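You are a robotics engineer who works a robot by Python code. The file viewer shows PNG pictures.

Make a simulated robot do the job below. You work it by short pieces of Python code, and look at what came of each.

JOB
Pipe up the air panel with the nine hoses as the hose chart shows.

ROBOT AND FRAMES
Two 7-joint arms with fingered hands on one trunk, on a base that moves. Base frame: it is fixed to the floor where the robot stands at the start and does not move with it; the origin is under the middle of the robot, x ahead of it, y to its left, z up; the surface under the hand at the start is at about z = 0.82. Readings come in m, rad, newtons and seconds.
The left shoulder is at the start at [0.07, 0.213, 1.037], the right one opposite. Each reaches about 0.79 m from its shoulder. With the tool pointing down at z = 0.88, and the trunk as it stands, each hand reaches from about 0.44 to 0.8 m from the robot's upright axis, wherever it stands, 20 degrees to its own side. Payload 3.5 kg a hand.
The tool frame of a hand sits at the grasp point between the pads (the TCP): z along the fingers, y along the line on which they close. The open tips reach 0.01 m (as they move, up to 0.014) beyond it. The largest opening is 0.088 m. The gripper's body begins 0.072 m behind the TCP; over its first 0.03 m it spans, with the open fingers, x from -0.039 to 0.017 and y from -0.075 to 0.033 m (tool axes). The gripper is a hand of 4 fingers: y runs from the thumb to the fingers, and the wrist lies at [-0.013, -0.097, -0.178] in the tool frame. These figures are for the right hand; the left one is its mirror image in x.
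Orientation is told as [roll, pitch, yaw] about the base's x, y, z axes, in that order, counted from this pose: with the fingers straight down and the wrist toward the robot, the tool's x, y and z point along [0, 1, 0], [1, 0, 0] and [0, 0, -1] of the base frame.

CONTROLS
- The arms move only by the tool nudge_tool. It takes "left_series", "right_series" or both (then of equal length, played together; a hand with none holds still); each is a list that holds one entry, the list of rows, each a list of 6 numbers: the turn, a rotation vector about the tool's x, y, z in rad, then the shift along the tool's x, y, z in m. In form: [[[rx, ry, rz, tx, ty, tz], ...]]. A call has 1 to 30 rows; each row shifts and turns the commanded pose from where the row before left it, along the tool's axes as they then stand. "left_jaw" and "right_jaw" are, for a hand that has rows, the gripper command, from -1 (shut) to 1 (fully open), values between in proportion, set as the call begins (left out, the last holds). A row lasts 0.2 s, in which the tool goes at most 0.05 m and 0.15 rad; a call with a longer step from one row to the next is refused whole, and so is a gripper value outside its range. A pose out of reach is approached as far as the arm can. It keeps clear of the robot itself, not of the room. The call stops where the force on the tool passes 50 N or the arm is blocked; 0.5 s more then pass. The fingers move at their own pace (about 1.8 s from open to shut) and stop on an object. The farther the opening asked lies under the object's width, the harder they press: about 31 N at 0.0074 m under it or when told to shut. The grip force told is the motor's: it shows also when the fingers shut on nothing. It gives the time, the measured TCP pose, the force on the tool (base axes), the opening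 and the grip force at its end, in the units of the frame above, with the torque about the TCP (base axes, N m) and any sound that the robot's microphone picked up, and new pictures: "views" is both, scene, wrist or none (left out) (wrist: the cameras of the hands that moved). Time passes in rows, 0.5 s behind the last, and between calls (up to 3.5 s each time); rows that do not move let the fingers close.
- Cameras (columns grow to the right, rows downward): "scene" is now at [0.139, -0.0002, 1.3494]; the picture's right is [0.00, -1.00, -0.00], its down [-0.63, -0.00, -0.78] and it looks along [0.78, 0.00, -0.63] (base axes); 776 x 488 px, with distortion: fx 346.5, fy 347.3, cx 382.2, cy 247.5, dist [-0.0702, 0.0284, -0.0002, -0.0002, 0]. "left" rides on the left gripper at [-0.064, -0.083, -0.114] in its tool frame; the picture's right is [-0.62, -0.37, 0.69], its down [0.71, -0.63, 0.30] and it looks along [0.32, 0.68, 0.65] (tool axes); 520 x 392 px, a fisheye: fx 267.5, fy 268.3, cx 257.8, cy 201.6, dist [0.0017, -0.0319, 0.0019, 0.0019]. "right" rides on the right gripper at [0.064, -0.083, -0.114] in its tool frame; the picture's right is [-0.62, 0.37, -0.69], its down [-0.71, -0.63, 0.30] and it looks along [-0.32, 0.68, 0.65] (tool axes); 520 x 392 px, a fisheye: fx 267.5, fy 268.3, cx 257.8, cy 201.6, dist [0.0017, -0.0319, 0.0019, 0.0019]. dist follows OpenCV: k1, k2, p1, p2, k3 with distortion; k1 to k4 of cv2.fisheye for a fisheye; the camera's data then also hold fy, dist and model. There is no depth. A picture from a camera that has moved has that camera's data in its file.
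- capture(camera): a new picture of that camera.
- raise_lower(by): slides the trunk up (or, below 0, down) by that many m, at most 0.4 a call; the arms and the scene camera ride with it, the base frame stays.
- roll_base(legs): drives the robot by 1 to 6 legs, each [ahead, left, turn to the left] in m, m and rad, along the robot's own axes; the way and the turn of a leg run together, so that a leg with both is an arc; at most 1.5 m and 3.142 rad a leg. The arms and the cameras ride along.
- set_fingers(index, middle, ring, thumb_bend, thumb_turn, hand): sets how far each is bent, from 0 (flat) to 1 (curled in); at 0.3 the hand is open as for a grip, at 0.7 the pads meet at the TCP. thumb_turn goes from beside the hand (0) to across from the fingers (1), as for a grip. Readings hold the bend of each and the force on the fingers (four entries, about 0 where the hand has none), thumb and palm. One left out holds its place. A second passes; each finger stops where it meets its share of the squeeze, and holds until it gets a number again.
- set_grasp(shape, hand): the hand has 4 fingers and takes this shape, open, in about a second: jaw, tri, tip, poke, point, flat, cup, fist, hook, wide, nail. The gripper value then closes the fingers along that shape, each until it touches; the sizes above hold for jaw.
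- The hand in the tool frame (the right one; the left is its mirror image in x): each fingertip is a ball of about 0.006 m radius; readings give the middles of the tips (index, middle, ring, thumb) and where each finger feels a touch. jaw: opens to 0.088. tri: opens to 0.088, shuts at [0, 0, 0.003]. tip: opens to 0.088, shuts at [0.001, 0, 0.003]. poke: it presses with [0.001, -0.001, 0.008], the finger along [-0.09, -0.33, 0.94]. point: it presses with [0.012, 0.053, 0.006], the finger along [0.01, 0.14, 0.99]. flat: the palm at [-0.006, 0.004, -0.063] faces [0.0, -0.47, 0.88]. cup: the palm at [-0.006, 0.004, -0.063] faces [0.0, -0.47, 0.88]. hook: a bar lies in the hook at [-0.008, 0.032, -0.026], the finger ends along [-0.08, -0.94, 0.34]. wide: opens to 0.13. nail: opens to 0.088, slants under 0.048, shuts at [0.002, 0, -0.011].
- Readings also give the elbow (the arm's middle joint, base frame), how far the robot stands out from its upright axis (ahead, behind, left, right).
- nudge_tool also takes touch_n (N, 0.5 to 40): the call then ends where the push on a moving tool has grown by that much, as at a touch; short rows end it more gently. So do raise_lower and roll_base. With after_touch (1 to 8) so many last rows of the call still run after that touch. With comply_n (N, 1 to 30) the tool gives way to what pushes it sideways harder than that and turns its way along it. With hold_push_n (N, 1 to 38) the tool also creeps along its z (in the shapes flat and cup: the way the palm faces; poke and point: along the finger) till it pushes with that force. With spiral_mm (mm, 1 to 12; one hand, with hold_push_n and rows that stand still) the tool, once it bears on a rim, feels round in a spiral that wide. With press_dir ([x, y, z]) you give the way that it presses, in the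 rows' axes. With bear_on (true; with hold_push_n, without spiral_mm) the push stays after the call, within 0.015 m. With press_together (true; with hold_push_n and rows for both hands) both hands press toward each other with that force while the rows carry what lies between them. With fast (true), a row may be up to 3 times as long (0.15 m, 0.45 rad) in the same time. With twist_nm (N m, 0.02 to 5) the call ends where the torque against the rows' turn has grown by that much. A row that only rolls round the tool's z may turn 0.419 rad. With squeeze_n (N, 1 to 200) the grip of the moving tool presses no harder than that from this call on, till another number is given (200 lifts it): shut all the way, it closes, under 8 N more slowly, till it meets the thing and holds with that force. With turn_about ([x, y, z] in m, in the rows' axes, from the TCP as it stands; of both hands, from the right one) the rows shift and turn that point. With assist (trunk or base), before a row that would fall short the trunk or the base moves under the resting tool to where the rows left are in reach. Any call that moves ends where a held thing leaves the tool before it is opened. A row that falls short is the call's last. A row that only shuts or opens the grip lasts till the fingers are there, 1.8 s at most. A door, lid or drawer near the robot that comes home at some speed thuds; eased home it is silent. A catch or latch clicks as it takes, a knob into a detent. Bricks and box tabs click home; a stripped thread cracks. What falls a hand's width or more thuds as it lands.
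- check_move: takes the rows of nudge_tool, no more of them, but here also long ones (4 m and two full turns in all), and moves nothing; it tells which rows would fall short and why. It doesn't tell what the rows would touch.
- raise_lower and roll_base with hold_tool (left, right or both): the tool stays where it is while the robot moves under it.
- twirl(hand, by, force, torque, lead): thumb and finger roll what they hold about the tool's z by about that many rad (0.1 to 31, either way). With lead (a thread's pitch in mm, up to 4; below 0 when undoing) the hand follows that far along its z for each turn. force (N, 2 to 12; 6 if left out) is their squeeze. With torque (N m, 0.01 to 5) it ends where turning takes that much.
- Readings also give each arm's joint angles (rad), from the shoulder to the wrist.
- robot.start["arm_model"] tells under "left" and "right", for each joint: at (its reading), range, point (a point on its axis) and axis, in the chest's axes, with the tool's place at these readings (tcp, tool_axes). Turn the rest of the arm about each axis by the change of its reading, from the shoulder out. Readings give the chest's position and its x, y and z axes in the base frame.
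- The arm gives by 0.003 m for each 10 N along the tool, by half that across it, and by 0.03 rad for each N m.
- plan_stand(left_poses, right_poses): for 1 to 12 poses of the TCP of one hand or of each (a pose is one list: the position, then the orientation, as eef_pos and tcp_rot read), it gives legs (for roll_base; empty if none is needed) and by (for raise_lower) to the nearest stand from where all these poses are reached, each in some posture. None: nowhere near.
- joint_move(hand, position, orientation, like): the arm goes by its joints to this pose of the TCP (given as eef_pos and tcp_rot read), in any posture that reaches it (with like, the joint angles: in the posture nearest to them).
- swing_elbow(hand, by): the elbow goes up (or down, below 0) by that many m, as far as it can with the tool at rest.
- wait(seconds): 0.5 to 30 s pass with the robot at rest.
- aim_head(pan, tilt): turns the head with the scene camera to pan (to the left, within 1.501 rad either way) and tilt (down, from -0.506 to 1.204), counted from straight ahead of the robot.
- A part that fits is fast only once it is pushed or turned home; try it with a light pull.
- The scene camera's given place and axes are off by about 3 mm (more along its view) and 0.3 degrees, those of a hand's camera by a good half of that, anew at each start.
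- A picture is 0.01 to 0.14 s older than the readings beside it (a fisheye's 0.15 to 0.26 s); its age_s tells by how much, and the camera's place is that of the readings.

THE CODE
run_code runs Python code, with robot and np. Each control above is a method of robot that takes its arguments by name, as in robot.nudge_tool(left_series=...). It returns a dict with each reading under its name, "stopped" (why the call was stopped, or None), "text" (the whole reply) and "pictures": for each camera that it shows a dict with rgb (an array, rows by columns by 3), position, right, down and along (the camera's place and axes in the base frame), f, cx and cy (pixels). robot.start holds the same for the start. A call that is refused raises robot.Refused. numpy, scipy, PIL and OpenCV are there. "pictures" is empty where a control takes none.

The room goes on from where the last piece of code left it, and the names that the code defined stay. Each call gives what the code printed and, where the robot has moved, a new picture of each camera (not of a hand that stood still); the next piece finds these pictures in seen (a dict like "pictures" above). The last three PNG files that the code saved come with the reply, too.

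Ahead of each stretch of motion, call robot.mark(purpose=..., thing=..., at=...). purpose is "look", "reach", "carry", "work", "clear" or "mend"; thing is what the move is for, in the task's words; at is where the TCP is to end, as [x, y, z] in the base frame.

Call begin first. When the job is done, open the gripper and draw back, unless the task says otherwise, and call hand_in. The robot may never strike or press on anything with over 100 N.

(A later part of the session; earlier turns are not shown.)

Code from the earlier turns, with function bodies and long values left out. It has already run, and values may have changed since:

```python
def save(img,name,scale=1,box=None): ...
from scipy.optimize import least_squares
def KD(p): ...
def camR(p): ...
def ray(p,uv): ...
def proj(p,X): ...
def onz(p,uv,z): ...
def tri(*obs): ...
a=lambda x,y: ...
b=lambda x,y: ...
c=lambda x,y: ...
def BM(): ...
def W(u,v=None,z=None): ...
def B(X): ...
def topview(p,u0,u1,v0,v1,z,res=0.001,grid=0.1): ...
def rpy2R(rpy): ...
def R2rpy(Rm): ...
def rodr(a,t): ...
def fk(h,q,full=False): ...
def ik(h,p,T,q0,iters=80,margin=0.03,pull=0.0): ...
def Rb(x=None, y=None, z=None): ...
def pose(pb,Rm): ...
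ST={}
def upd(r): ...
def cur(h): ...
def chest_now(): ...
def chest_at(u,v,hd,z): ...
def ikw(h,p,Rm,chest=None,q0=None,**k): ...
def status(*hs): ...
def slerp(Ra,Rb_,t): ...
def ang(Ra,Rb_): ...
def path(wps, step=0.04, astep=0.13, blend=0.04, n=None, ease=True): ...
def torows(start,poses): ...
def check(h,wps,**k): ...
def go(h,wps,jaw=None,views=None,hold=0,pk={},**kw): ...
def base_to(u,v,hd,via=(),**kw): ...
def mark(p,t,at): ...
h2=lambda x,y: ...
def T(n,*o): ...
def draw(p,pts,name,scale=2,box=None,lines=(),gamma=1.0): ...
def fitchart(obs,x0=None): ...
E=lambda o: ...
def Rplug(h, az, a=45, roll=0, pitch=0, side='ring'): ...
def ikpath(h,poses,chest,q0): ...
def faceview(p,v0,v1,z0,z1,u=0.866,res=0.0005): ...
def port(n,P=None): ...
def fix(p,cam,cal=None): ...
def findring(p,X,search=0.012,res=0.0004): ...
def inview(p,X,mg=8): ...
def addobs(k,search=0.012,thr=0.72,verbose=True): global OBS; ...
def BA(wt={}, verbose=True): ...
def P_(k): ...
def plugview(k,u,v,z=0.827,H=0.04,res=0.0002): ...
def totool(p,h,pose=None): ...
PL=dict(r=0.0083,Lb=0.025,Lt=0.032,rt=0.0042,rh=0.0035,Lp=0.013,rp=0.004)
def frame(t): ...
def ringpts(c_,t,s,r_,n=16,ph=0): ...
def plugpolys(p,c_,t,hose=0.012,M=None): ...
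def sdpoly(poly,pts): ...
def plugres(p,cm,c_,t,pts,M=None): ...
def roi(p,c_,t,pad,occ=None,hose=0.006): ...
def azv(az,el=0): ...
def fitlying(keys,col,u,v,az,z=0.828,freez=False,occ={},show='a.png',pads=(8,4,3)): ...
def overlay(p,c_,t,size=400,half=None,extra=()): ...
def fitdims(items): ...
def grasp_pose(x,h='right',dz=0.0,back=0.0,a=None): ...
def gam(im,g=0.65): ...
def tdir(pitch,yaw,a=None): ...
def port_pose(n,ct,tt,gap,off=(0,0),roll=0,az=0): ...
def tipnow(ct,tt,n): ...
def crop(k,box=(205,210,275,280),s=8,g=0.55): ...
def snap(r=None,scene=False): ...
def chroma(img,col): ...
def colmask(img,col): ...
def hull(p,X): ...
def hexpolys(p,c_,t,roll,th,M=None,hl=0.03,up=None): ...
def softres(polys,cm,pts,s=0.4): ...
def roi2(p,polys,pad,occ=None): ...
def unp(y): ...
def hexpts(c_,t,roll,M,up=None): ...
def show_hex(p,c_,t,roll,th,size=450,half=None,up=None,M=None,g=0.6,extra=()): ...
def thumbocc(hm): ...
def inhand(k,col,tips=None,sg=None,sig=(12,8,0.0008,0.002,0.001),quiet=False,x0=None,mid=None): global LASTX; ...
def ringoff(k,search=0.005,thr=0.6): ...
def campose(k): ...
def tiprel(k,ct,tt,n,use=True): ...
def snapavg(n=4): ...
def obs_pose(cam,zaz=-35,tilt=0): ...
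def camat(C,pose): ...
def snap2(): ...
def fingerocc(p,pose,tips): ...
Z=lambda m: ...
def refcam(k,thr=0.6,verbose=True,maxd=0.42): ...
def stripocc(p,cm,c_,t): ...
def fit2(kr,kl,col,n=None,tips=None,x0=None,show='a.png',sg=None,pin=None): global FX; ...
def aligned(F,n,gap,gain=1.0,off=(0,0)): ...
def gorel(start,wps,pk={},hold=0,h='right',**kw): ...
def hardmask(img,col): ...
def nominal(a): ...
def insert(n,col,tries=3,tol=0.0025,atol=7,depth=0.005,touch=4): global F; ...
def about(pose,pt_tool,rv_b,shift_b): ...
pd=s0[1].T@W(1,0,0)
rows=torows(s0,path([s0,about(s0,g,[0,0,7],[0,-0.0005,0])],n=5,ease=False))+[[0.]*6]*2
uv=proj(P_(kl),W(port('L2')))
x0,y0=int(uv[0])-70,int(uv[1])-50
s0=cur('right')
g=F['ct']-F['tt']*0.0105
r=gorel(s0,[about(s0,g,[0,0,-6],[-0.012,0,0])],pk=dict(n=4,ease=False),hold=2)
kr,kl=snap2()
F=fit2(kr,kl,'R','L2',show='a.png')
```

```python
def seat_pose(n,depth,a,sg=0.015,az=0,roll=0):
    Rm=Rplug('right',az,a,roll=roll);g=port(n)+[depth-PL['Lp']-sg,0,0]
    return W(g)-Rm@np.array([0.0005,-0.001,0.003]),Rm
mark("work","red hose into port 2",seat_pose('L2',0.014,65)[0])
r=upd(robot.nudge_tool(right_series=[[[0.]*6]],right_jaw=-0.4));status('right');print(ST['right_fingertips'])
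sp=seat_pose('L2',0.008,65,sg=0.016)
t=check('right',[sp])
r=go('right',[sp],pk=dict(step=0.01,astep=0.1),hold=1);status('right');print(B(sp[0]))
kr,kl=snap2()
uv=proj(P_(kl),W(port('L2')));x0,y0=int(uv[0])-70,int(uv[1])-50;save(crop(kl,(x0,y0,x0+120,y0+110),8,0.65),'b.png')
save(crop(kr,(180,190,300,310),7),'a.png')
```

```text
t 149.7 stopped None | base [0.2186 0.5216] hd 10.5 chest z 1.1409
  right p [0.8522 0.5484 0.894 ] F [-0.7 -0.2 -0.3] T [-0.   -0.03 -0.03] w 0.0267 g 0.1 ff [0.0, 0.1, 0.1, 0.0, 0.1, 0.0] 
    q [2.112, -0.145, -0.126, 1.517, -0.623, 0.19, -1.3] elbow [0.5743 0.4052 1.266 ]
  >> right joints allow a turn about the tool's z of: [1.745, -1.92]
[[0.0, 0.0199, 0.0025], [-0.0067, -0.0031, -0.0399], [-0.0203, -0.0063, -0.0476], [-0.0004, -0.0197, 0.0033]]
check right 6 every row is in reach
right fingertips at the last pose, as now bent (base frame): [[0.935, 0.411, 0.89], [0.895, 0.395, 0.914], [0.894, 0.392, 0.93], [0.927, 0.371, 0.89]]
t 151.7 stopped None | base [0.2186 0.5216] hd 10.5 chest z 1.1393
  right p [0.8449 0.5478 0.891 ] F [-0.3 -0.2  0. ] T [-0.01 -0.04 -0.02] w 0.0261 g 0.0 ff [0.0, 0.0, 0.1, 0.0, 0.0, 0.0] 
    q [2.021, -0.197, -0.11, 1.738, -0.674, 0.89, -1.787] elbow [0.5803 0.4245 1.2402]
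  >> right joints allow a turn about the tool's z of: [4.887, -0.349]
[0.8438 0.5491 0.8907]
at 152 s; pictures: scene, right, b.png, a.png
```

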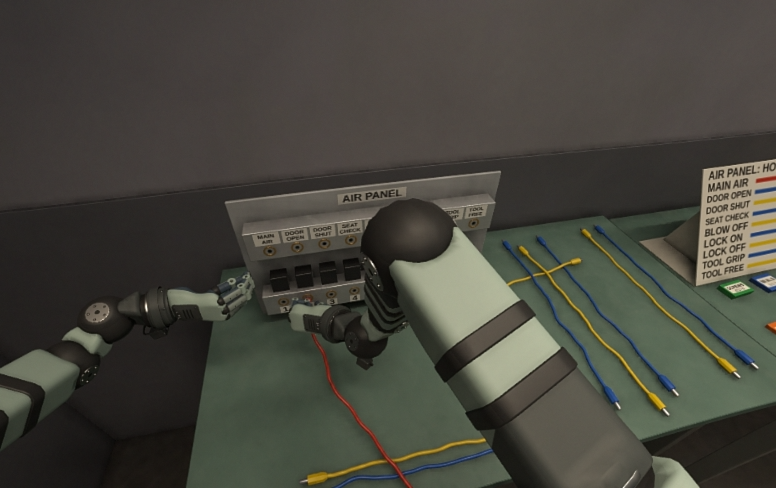

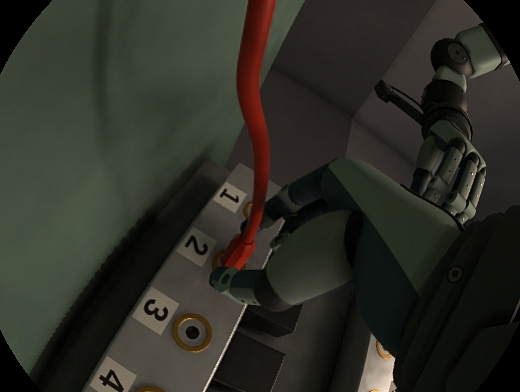

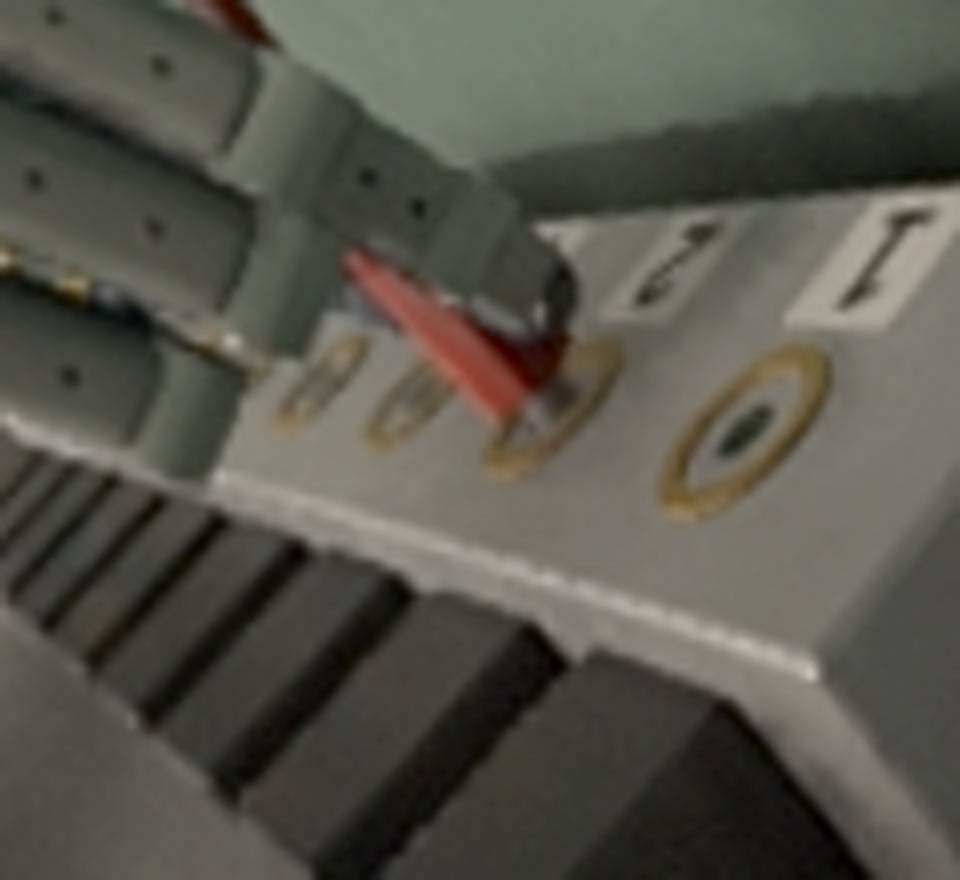

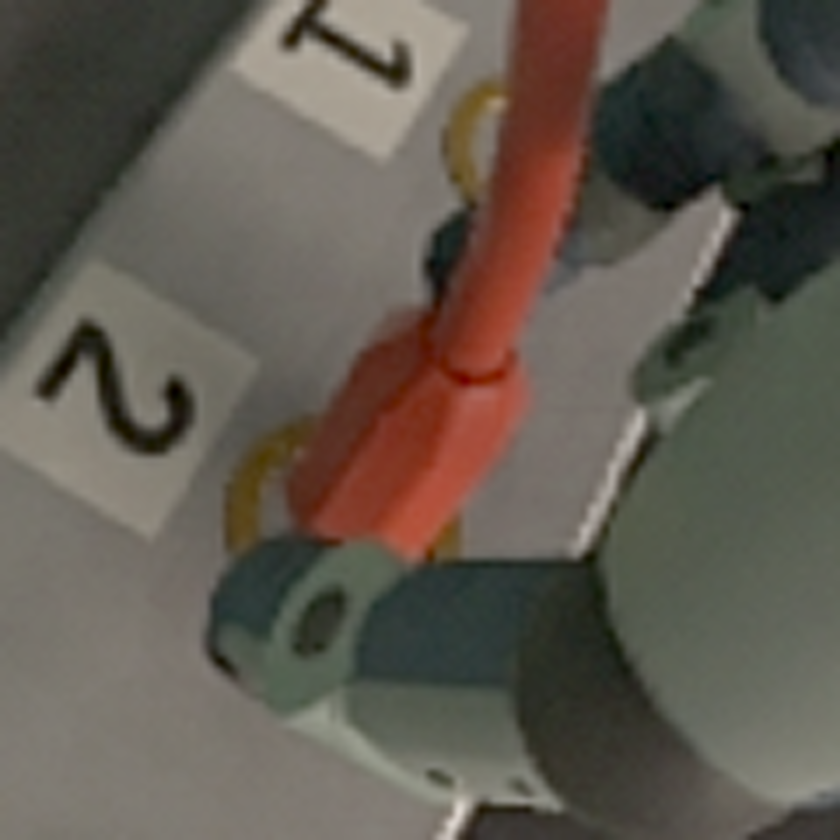

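```python
r=upd(robot.nudge_tool(right_series=[[[0.]*6]],right_jaw=-1,squeeze_n=200));status('right');print(ST['right_fingertips'])
s0=cur('right');pd=s0[1].T@W(1,0,0)
r=upd(robot.nudge_tool(right_series=[[[0.]*6]*6],hold_push_n=30,press_dir=[float(v) for v in pd]));status('right');print(B(cur('right')[0]-s0[0]),ST['right_fingertips'])
kr,kl=snap2()
uv=proj(P_(kl),W(port('L2')));x0,y0=int(uv[0])-70,int(uv[1])-50;save(crop(kl,(x0,y0,x0+120,y0+110),8,0.65),'b.png')
save(crop(kr,(180,190,300,310),7),'a.png')
```

```text
t 153.2 stopped None | base [0.2186 0.5216] hd 10.5 chest z 1.1393
  right p [0.8454 0.5474 0.8911] F [ 1.3 -0.6  0.6] T [0.03 0.01 0.01] w 0.0076 g 31.5 ff [28.9, 0.0, 0.1, 0.0, 29.8, 0.1] 
    q [2.021, -0.197, -0.112, 1.737, -0.675, 0.89, -1.787] elbow [0.5827 0.4217 1.2391]
  >> right joints allow a turn about the tool's z of: [4.887, -0.349]
[[0.0013, 0.0097, 0.0025], [-0.0065, -0.0029, -0.0436], [-0.0197, -0.0055, -0.0502], [-0.0007, -0.0098, 0.0013]]
t 154.9 stopped None | base [0.2185 0.5215] hd 10.5 chest z 1.1394
  right p [0.8521 0.5505 0.8895] F [-24.8  -4.1   3.6] T [-0.05  0.05  0.  ] w 0.0082 g 30.7 ff [30.3, 0.0, 0.1, 0.0, 35.5, 0.0] 
    q [2.004, -0.185, -0.113, 1.674, -0.651, 0.826, -1.747] elbow [0.5877 0.4209 1.236 ]
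  >> right joints allow a turn about the tool's z of: [3.491, -0.524]
[ 0.0068  0.0031 -0.0016] [[0.0018, 0.0083, 0.0024], [-0.0072, -0.0021, -0.0488], [-0.0209, -0.0046, -0.055], [0.0025, -0.0105, 0.0018]]
at 155 s; pictures: scene, right, left, b.png, a.png
```

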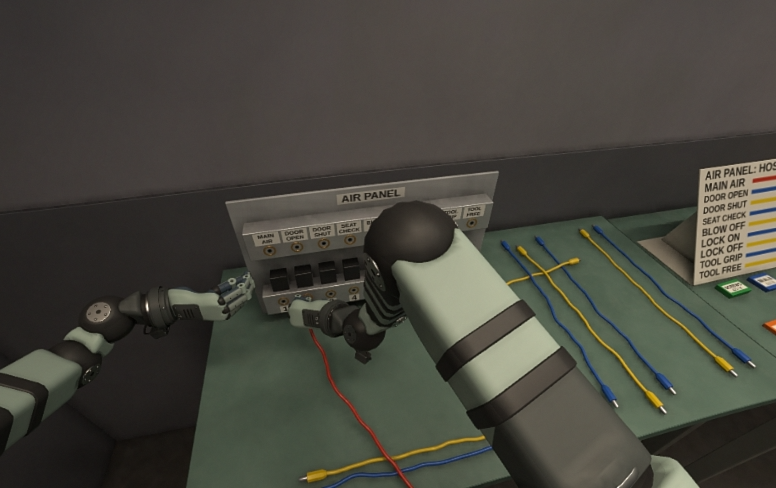

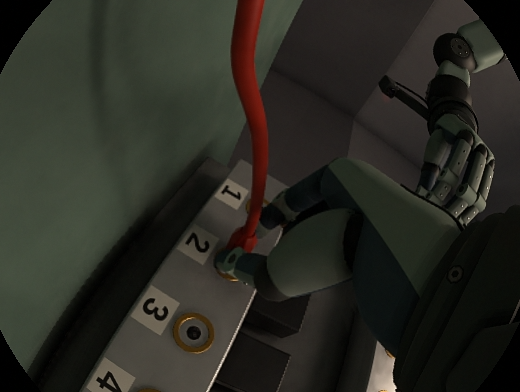

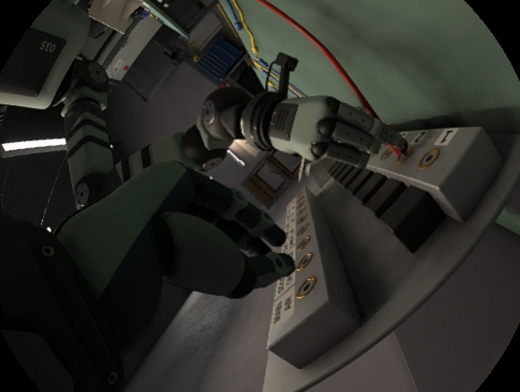

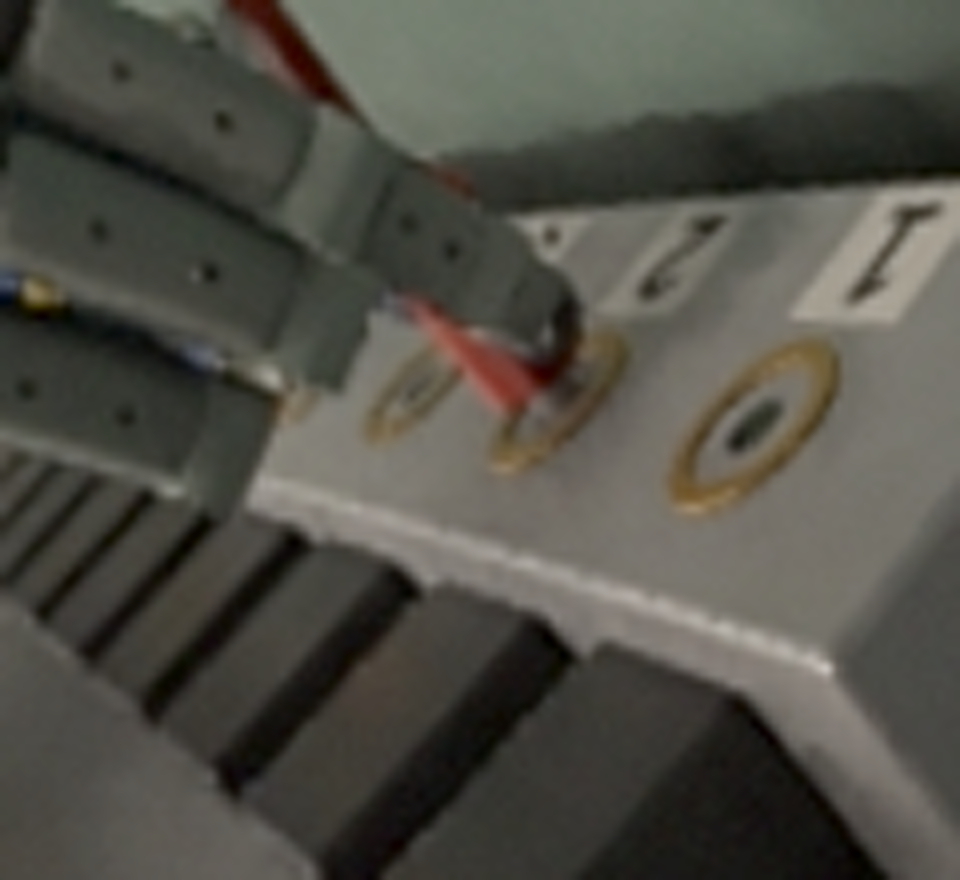

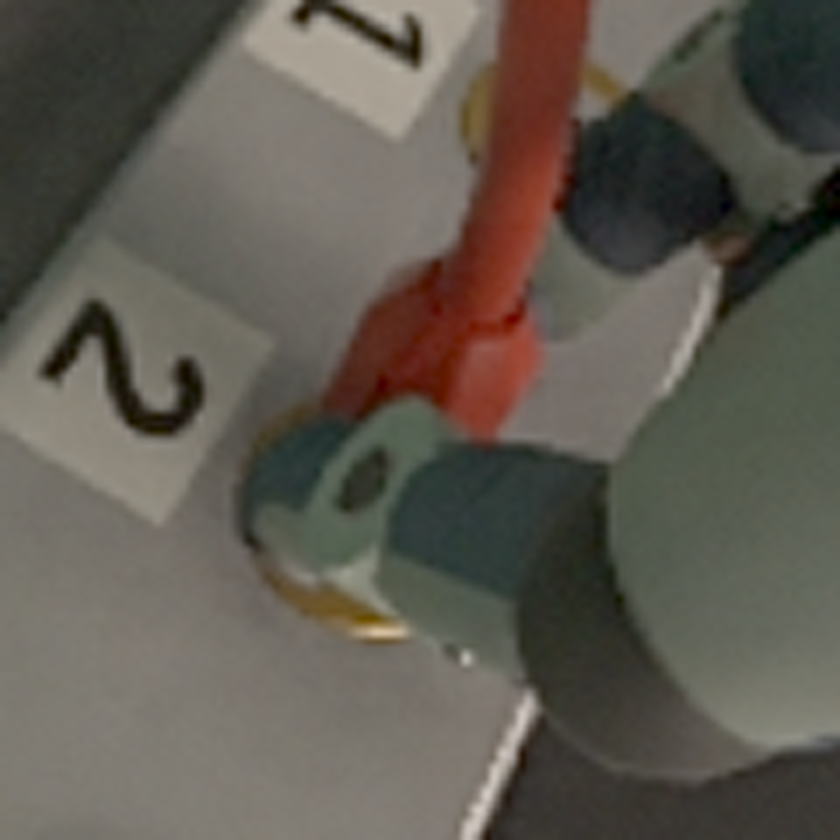

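```python
s0=cur('right')
r=gorel(s0,[(s0[0]+W(-0.012,0,0),s0[1])],pk=dict(n=3,ease=False),hold=2);status('right');print(B(cur('right')[0]-s0[0]),ST['right_mean force'])
s0=cur('right')
r=gorel(s0,[(s0[0]+W(-0.007,0,0),s0[1])],pk=dict(n=7,ease=False),touch_n=8,hold=2);status('right');print(B(cur('right')[0]-s0[0]),ST['right_fingertips'])
kr,kl=snap2()
uv=proj(P_(kl),W(port('L2')));x0,y0=int(uv[0])-70,int(uv[1])-50;save(crop(kl,(x0,y0,x0+120,y0+110),8,0.65),'b.png')
```

```text
t 155.9 stopped None | base [0.2188 0.5216] hd 10.5 chest z 1.1388
  right p [0.852  0.5493 0.8909] F [-6.2 -1.4  1. ] T [-0.02 -0.    0.05] w 0.0081 g 30.6 ff [29.6, 0.0, 0.1, 0.1, 31.0, 0.1] 
    q [2.016, -0.195, -0.112, 1.707, -0.653, 0.86, -1.761] elbow [0.5859 0.4228 1.2384]
  >> right joints allow a turn about the tool's z of: [4.887, -0.349]
[-0.0001 -0.0011  0.0014] [-6.9, 0.08, 1.42]
t 157.9 stopped None | base [0.2186 0.5216] hd 10.5 chest z 1.1407
  right p [0.8508 0.5501 0.8912] F [ 4.2  0.1 -0.2] T [0.04 0.03 0.03] w 0.0076 g 30.8 ff [28.7, 0.0, 0.1, 0.0, 28.3, 0.0] 
    q [2.018, -0.15, -0.066, 1.723, -0.651, 0.86, -1.833] elbow [0.5873 0.4103 1.2416]
  >> right joints allow a turn about the tool's z of: [4.887, -0.524]
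[-0.0013  0.0008  0.0003] [[0.0006, 0.0089, 0.0031], [-0.0072, -0.0021, -0.0488], [-0.0209, -0.0046, -0.055], [0.0019, -0.0111, 0.0016]]
at 158 s; pictures: scene, left, b.png
```

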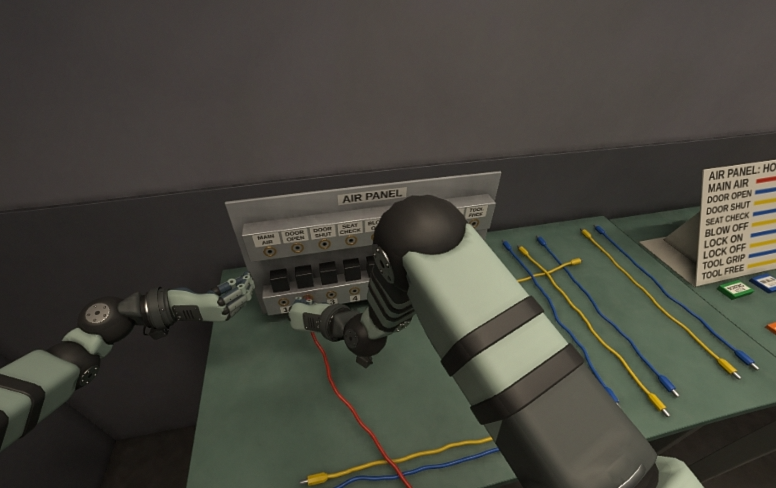

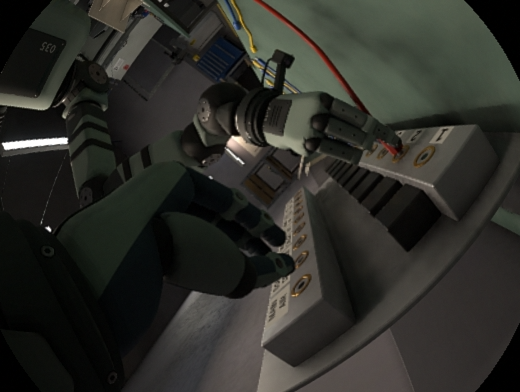

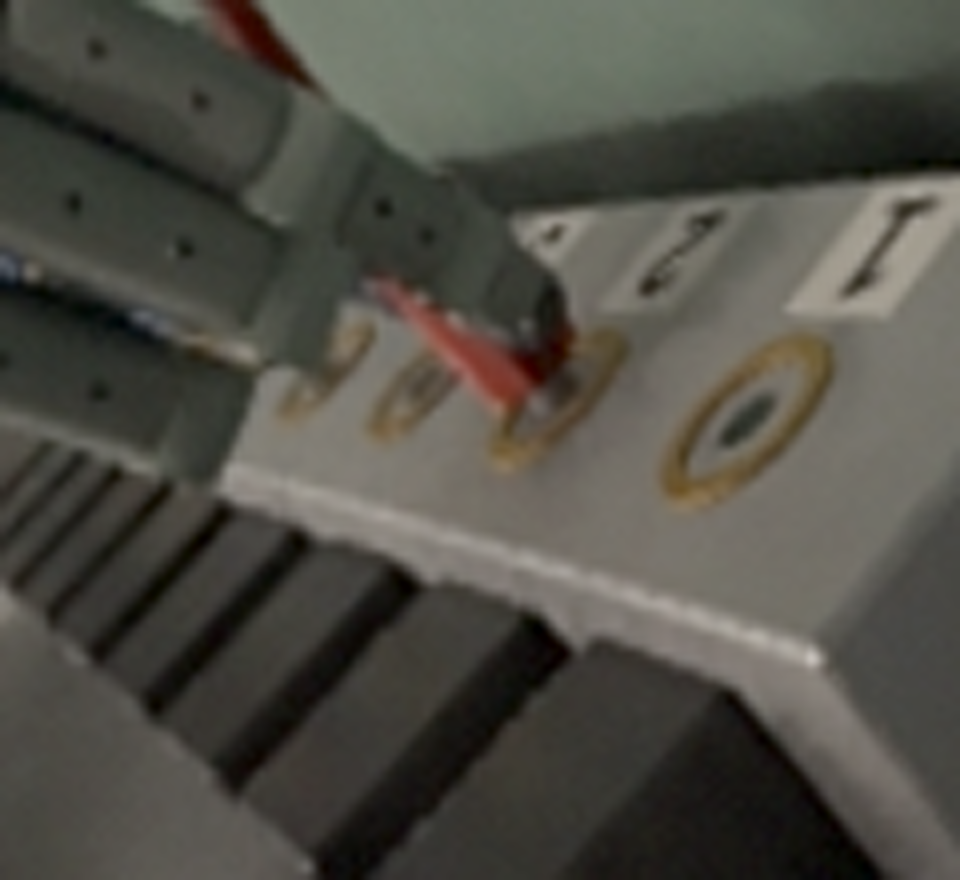

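```python
def fitdepth(k,n,col,occ='thumb',d0=0.008,verbose=True,half=30):
    p=refcam(k,verbose=False);cm=colmask(p['rgb'],col)
    oc=thumbocc(hardmask(p['rgb'],col)) if isinstance(occ,str) else occ
    def geo(x):
        t=W(azv(x[1],x[2]));return W(port(n)+[x[0]-PL['Lp'],0,0])+W(0,1,0)*x[6]+W(0,0,1)*x[7],t,x[3],W(azv(x[1]+x[4],x[2]+x[5]))
    x=np.array([d0,0,0,0,0,5,0,0.])
    for pad in(6,3,3):
        pts=roi2(p,hexpolys(p,*geo(x),hl=0.006),pad,oc)
        f=lambda x:np.r_[softres(hexpolys(p,*geo(x)),cm,pts)/0.3,x[1]/1.,x[2]/1.,x[3]/15,x[4]/12,x[5]/12,x[6:8]/0.0003]
        s=least_squares(f,x,x_scale=[.001,3,3,5,5,5,.001,.001],max_nfev=30);x=s.x
    if verbose: print(k,n,'depth %.1f az %.1f el %.1f roll %.0f off %.1f %.1f cost %.0f'%(x[0]*1000,*x[1:4],x[6]*1000,x[7]*1000,s.cost))
    return x[0],show_hex(p,*geo(x),half=half)
ims=[fitdepth(k,'L2','R')[1] for k in('R37','R40','R41','R42','R43')]
save(np.hstack(ims[1:]),'a.png')
```

```text
R37 L2 depth 5.5 az -1.0 el -0.5 roll 9 off 0.3 0.2 cost 22
R40 L2 depth 5.5 az -1.9 el -0.9 roll 6 off 0.4 0.4 cost 26
R41 L2 depth 6.6 az -1.9 el 0.4 roll 0 off -0.1 -0.4 cost 29
R42 L2 depth 7.4 az -1.5 el 2.5 roll 5 off 0.2 -0.6 cost 23
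R43 L2 depth 5.9 az -0.0 el 1.6 roll -11 off 0.2 0.1 cost 28
at 158 s; pictures: a.png
```

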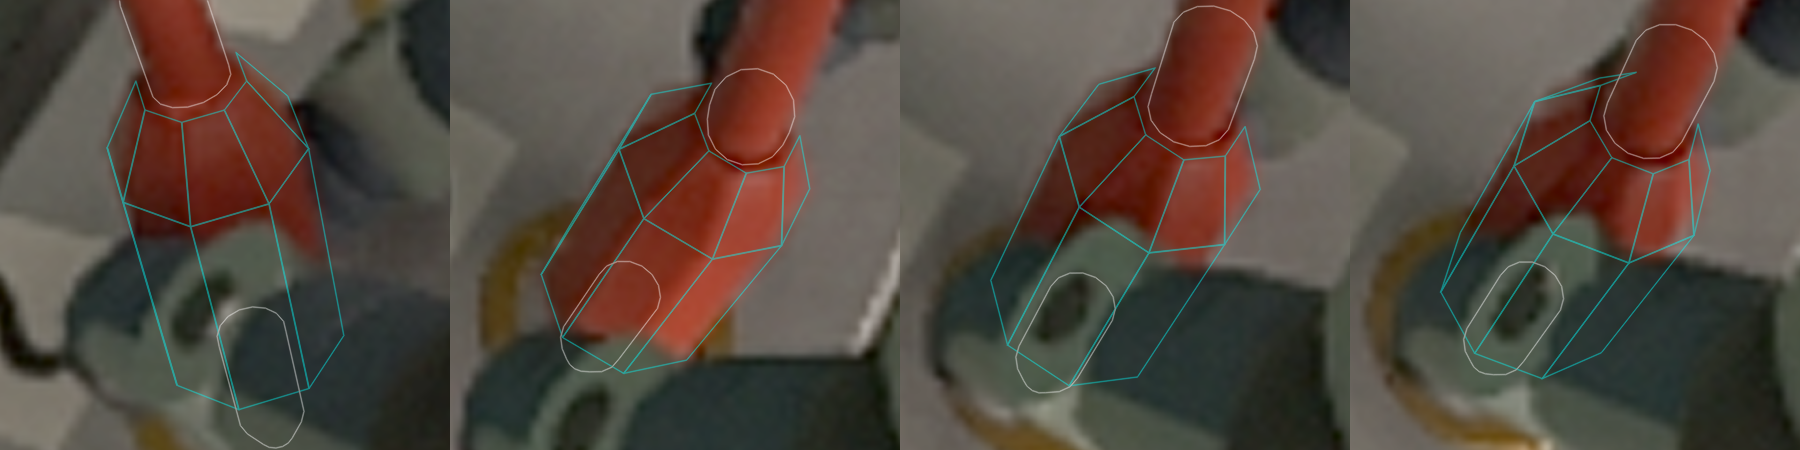

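```python
r=upd(robot.nudge_tool(right_series=[[[0.]*6]],right_jaw=-0.55))
sp=seat_pose('L2',0.008,68,sg=0.0235)
r=go('right',[sp],pk=dict(step=0.006),hold=1);status('right');print(B(sp[0]))
r=upd(robot.nudge_tool(right_series=[[[0.]*6]],right_jaw=-1));status('right');print(ST['right_fingertips'])
s0=cur('right');pd=s0[1].T@W(1,0,0)
offs=[(0,0)]*3+[(-0.002,0.001),(-0.004,0.002),(-0.003,0.004),(0,0.003),(0.001,0),(-0.001,-0.002),(-0.004,0),(-0.002,0.002),(-0.002,0.002),(-0.002,0.002)]
rows=torows(s0,[(s0[0]+W(0,a_,b_),s0[1]) for a_,b_ in offs])
r=upd(robot.nudge_tool(right_series=[rows],hold_push_n=33,press_dir=[float(v) for v in pd]));status('right');print(B(cur('right')[0]-s0[0]),ST['right_fingertips'])
kr,kl=snap2()
uv=proj(P_(kl),W(port('L2')));x0,y0=int(uv[0])-70,int(uv[1])-50;save(crop(kl,(x0,y0,x0+120,y0+110),8,0.65),'b.png')
save(fitdepth(kr,'L2','R')[1],'a.png')
```

```text
t 160.4 stopped None | base [0.2186 0.5216] hd 10.5 chest z 1.1399
  right p [0.8354 0.5471 0.8914] F [ 0.3 -0.2  0.6] T [-0.01  0.04  0.01] w 0.0199 g 0.1 ff [0.0, 0.0, 0.0, 0.0, 0.1, 0.0] 
    q [1.998, -0.175, -0.112, 1.77, -0.77, 0.942, -1.934] elbow [0.5858 0.4182 1.2351]
  >> right joints allow a turn about the tool's z of: [4.887, -0.524]
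[0.8362 0.5491 0.8905]
t 161.7 stopped None | base [0.2185 0.5215] hd 10.5 chest z 1.1399
  right p [0.834  0.5473 0.8899] F [-2.5  1.3  0.9] T [0.01 0.02 0.06] w 0.0082 g 18.6 ff [22.5, 0.0, 0.0, 0.0, 21.2, 0.0] 
    q [1.998, -0.176, -0.11, 1.772, -0.773, 0.942, -1.934] elbow [0.5858 0.4182 1.2351]
  >> right joints allow a turn about the tool's z of: [4.887, -0.524]
[[0.0004, 0.0083, 0.0025], [-0.008, -0.0033, -0.0433], [-0.0201, -0.006, -0.0494], [0.0002, -0.0094, 0.0014]]
t 164.8 stopped None | base [0.2185 0.5215] hd 10.5 chest z 1.139
  right p [0.8583 0.5495 0.8917] F [-31.5  -0.3   2.5] T [-0.01  0.01  0.04] w 0.0065 g 24.9 ff [40.1, 0.1, 0.1, 0.0, 33.0, 0.0] 
    q [1.97, -0.148, -0.11, 1.637, -0.702, 0.831, -1.841] elbow [0.5914 0.4111 1.2296]
  >> right joints allow a turn about the tool's z of: [3.665, -0.524]
[0.0243 0.0023 0.0018] [[0.0004, 0.0083, 0.0025], [-0.0065, -0.0036, -0.0472], [-0.0212, -0.0039, -0.0533], [0.0036, -0.0122, 0.0022]]
R44 L2 depth 10.3 az -0.3 el 1.2 roll -1 off 0.1 -0.5 cost 22
at 165 s; pictures: scene, right, left, b.png, a.png
```

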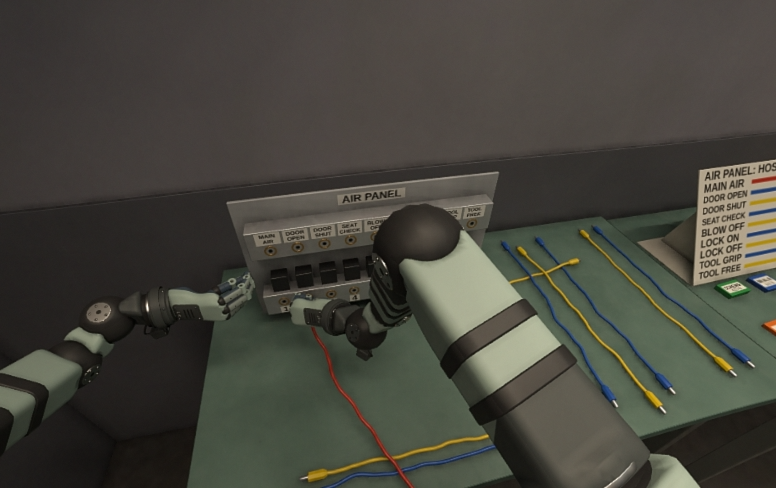

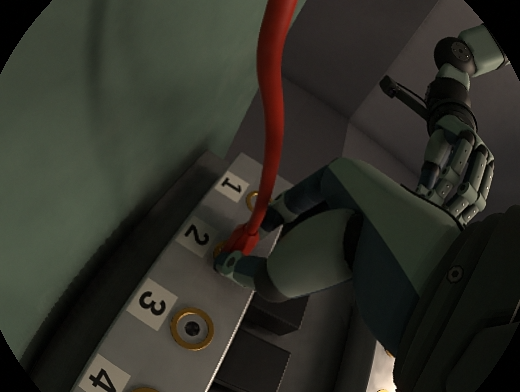

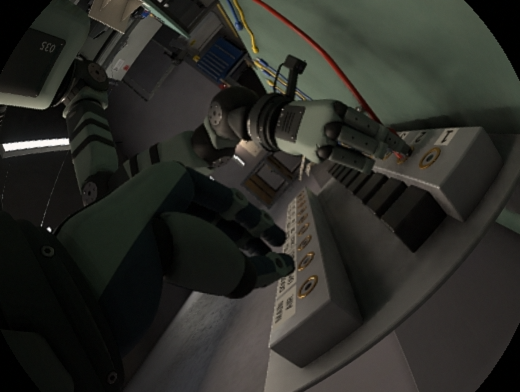

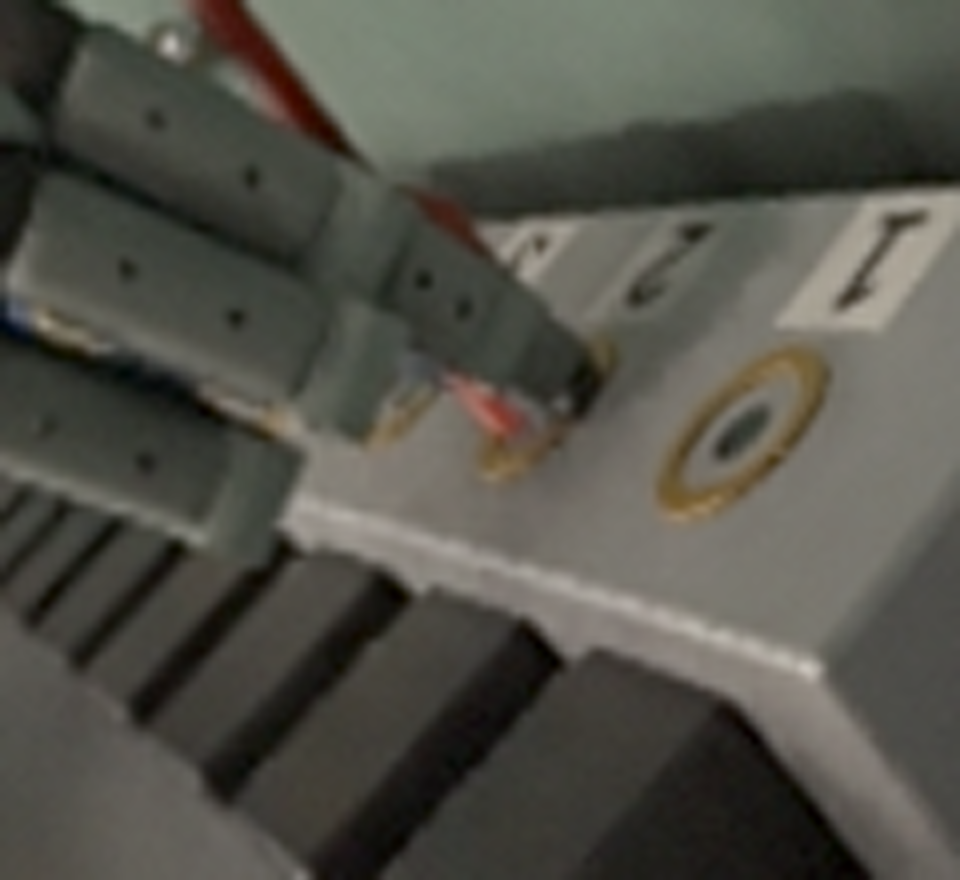

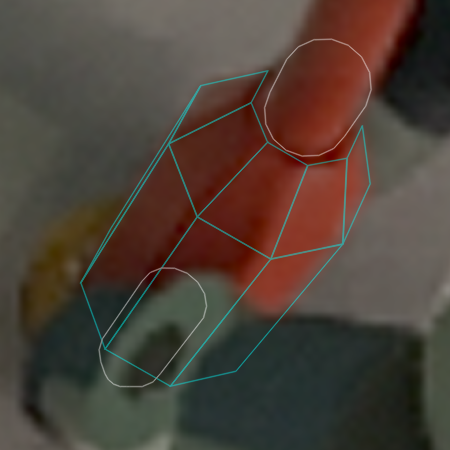

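```python
print([l for l in r['text'].split('\n') if 'sound' in l or 'click' in l])
s0=cur('right')
r=gorel(s0,[(s0[0]+W(-0.017,0,0),s0[1])],pk=dict(n=3,ease=False),right_jaw=-0.5,hold=2);status('right')
sp=seat_pose('L2',0.012,55,sg=0.034)
r=go('right',[sp],pk=dict(step=0.012),hold=1);status('right');print(B(sp[0]))
kr,kl=snap2()
uv=proj(P_(kl),W(port('L2')));x0,y0=int(uv[0])-70,int(uv[1])-50;save(crop(kl,(x0,y0,x0+120,y0+110),8,0.65),'b.png')
save(np.hstack([fitdepth(kr,'L2','R',d0=0.012)[1],fitdepth(kl,'L2','R',occ=None,d0=0.012)[1]]),'a.png')
```

```text
[]
t 166.3 stopped None | base [0.2186 0.5215] hd 10.5 chest z 1.1403
  right p [0.8589 0.5432 0.8924] F [-2.5 -0.2 -0.5] T [-0.01 -0.02  0.01] w 0.0261 g 17.5 ff [0.2, 0.0, 0.1, 0.1, 1.6, 0.0] 
    q [1.983, -0.157, -0.124, 1.679, -0.728, 0.874, -1.871] elbow [0.5895 0.4113 1.231 ]
  >> right joints allow a turn about the tool's z of: [4.712, -0.524]
STOPPED stopped in row 4 (right hand): the held thing left the tool; the commanded pose is now the measured one
t 167.6 stopped stopped in row 4 (right hand): the held thing left the tool; the commanded pose is now the measured one | base [0.2185 0.5215] hd 10.5 chest z 1.141
  right p [0.8433 0.5478 0.8917] F [ 0.5 -0.8  0.5] T [ 0.01  0.02 -0.01] w 0.0214 g 0.0 ff [0.1, 0.0, 0.1, 0.0, 0.2, 0.0] 
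    q [2.059, -0.154, -0.079, 1.738, -0.646, 0.756, -1.751] elbow [0.582  0.4095 1.2537]
  >> right joints allow a turn about the tool's z of: [4.887, -0.524]
  >> stopped in row 4 (right hand): the held thing left the tool; the commanded pose is now the measured one
[0.8302 0.5491 0.8911]
R45 L2 depth 9.6 az 0.2 el 1.3 roll 4 off -0.1 -0.3 cost 19
L45 L2 depth 13.7 az 7.6 el -2.7 roll 13 off -1.0 -0.0 cost 998
at 168 s; pictures: scene, right, left, b.png, a.png
```

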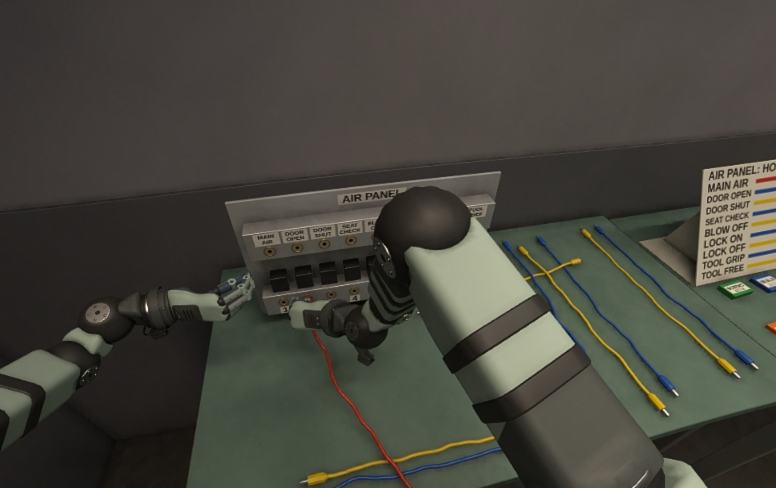

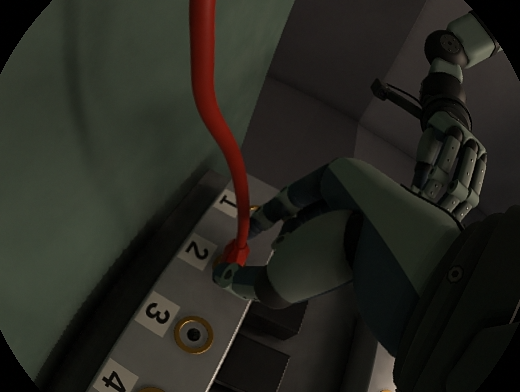

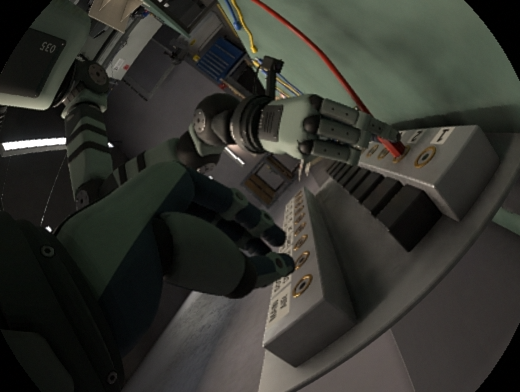

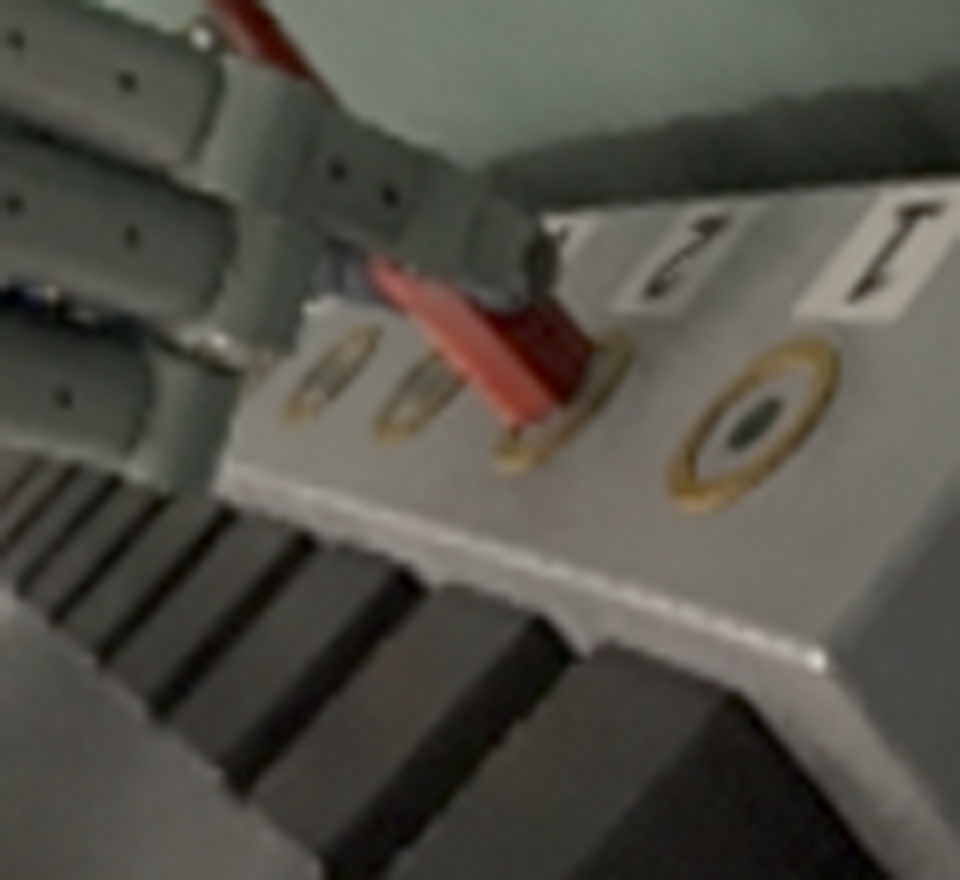

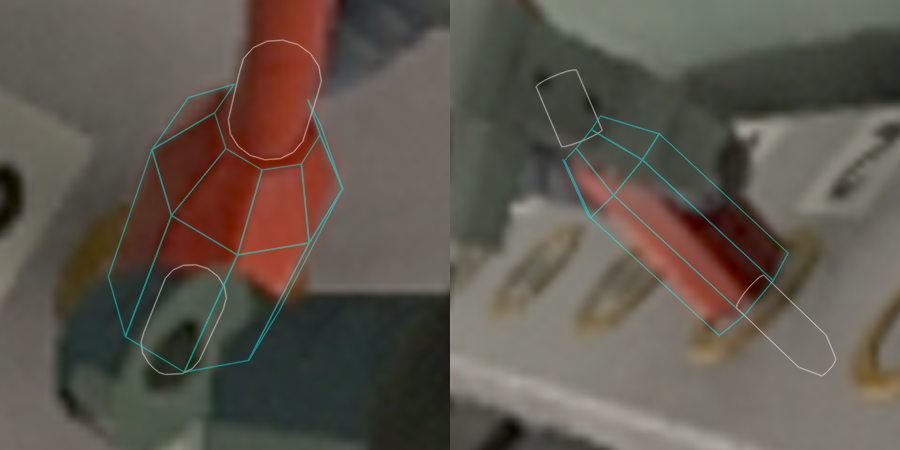

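```python
def frontdepth(kl,n,col,d0=0.012,smax=0.007,verbose=True,half=22):
    p=refcam(kl,verbose=False);cm=colmask(p['rgb'],col);t=W(1,0,0)
    geo=lambda x:(W(port(n)+[x[0]-PL['Lp'],0,x[1]]),t,x[2],t)
    x=np.array([d0,0,0.])
    for it in range(2):
        c_=geo(x)[0];a1=proj(p,c_);a0=proj(p,c_-t*smax);ax=(a1-a0)/np.linalg.norm(a1-a0)
        pts=roi2(p,hexpolys(p,*geo(x),hl=0.002),4);keep=(pts-a0)@ax>0
        sd=sdpoly(hexpolys(p,*geo(x))[0],pts);v=cm[pts[:,1].astype(int),pts[:,0].astype(int)]
        pts=pts[keep&~((sd<-2.5)&(v<0.5))]
        f=lambda x:np.r_[softres(hexpolys(p,*geo(x)),cm,pts)/0.25,x[1]/0.001,x[2]/10]
        s=least_squares(f,x,x_scale=[.001,.001,5],loss='soft_l1');x=s.x
    if verbose: print(kl,n,'depth %.1f dz %.1f cost %.0f'%(x[0]*1000,x[1]*1000,s.cost))
    return x[0],show_hex(p,*geo(x),half=half,extra=[proj(p,ringpts(W(port(n)),t,0,0.0098))])
ims=[frontdepth(k,'L2','R',d0=d,smax=0.004)[1] for k,d in(('L37',.008),('L41',.008),('L43',.008),('L45',.012))]
save(np.hstack(ims),'a.png')
```

```text
L37 L2 depth 9.4 dz -0.5 cost 18
L41 L2 depth 9.1 dz 0.6 cost 29
L43 L2 depth 10.0 dz -0.1 cost 27
L45 L2 depth 11.7 dz 0.2 cost 10
at 168 s; pictures: a.png
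```

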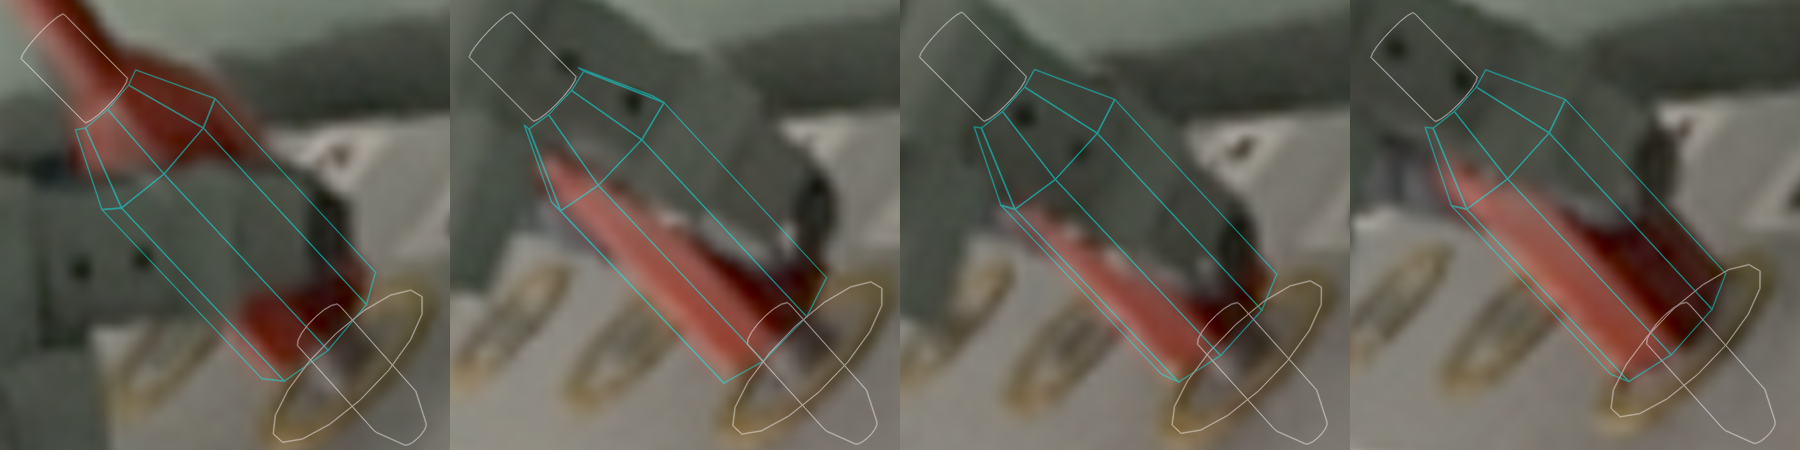

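```python
sp=seat_pose('L2',0.011,66,sg=0.031)
r=go('right',[sp],pk=dict(step=0.008),hold=1);status('right');print(B(sp[0]))
r=upd(robot.nudge_tool(right_series=[[[0.]*6]],right_jaw=-1));status('right');print(ST['right_fingertips'])
ims=[]
for fN in(15,25,34):
    s0=cur('right');pd=s0[1].T@W(1,0,0)
    r=upd(robot.nudge_tool(right_series=[[[0.]*6]*4],hold_push_n=fN,press_dir=[float(v) for v in pd]));status('right');print(B(cur('right')[0]-s0[0]),ST['right_fingertips'],[l for l in r['text'].split('\n') if 'touch' in l])
    kr,kl=snap2();ims.append(frontdepth(kl,'L2','R',smax=0.005)[1])
    if B(cur('right')[0])[0]>0.85: break
save(np.hstack(ims),'a.png')
```

```text
t 168.7 stopped None | base [0.2186 0.5216] hd 10.5 chest z 1.141
  right p [0.8317 0.5499 0.8893] F [ 0.1 -0.4  0.7] T [-0.03 -0.01  0.01] w 0.0219 g 0.0 ff [0.0, 0.0, 0.0, 0.1, 0.0, 0.0] 
    q [2.025, -0.187, -0.094, 1.785, -0.714, 0.916, -1.869] elbow [0.5839 0.4225 1.242 ]
  >> right joints allow a turn about the tool's z of: [5.061, -0.349]
[0.8318 0.5491 0.8906]
t 170.0 stopped None | base [0.2186 0.5216] hd 10.5 chest z 1.1409
  right p [0.8314 0.5496 0.8889] F [-0.5 -0.1  0.1] T [ 0.03  0.02 -0.02] w 0.0031 g 5.3 ff [3.1, 0.1, 0.0, 0.0, 3.0, 0.1] 
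    q [2.021, -0.19, -0.096, 1.785, -0.716, 0.925, -1.874] elbow [0.5835 0.422  1.2407]
  >> right joints allow a turn about the tool's z of: [5.061, -0.349]
[[0.0005, 0.0054, 0.0036], [-0.0061, -0.0032, -0.041], [-0.0214, -0.005, -0.0478], [-0.0004, -0.01, 0.0018]]
t 171.2 stopped None | base [0.2184 0.5215] hd 10.5 chest z 1.14
  right p [0.833  0.5495 0.8891] F [-12.7  -1.5   1.1] T [ 0.   -0.02 -0.03] w 0.0027 g 4.6 ff [5.7, 0.0, 0.0, 0.0, 8.1, 0.0] 
    q [2.016, -0.185, -0.094, 1.765, -0.702, 0.902, -1.859] elbow [0.583  0.4194 1.2386]
  >> right joints allow a turn about the tool's z of: [4.887, -0.524]
[ 0.0016 -0.0001  0.0002] [[0.0005, 0.0054, 0.0036], [-0.0069, -0.0029, -0.0439], [-0.0204, -0.0057, -0.0488], [-0.0004, -0.01, 0.0018]] ['right_touch: [[0.0001, 0.003, 0.0051], -, -, [-0.0007, -0.006, 0.0045]]']
L46 L2 depth 12.7 dz 0.0 cost 12
t 172.2 stopped None | base [0.2184 0.5215] hd 10.5 chest z 1.1403
  right p [0.8359 0.5509 0.8893] F [-22.8  -3.1   2.4] T [-0.02  0.05 -0.11] w 0.0033 g 4.6 ff [9.3, 0.1, 0.0, 0.0, 14.5, 0.0] 
    q [2.007, -0.18, -0.094, 1.737, -0.695, 0.881, -1.84] elbow [0.5847 0.4186 1.2377]
  >> right joints allow a turn about the tool's z of: [4.887, -0.524]
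  >> heard: snap
[0.0029 0.0014 0.0002] [[0.0006, 0.0056, 0.0029], [-0.0069, -0.0029, -0.0439], [-0.0211, -0.0044, -0.0483], [0.0011, -0.0111, 0.0022]] ['right_touch: [[0.0013, 0.0026, 0.0049], -, -, [-0.0004, -0.0076, 0.004]]']
L47 L2 depth 14.2 dz 0.2 cost 14
t 173.2 stopped None | base [0.2184 0.5215] hd 10.5 chest z 1.1405
  right p [0.8389 0.5514 0.8885] F [-29.1  -3.1   3.9] T [-0.04  0.07 -0.11] w 0.0034 g 5.5 ff [14.8, 0.0, 0.0, 0.1, 18.2, 0.0] 
    q [2.002, -0.176, -0.093, 1.716, -0.681, 0.862, -1.824] elbow [0.587  0.4191 1.2352]
  >> right joints allow a turn about the tool's z of: [4.887, -0.524]
[ 0.003   0.0004 -0.0008] [[0.0006, 0.0056, 0.0029], [-0.0069, -0.0029, -0.0439], [-0.0211, -0.0044, -0.0483], [0.0034, -0.0129, 0.0029]] ['right_touch: [[0.0015, 0.0023, 0.0039], -, -, [0.0021, -0.0102, 0.005]]']
L48 L2 depth 14.3 dz -0.1 cost 14
at 173 s; pictures: scene, right, left, a.png
```

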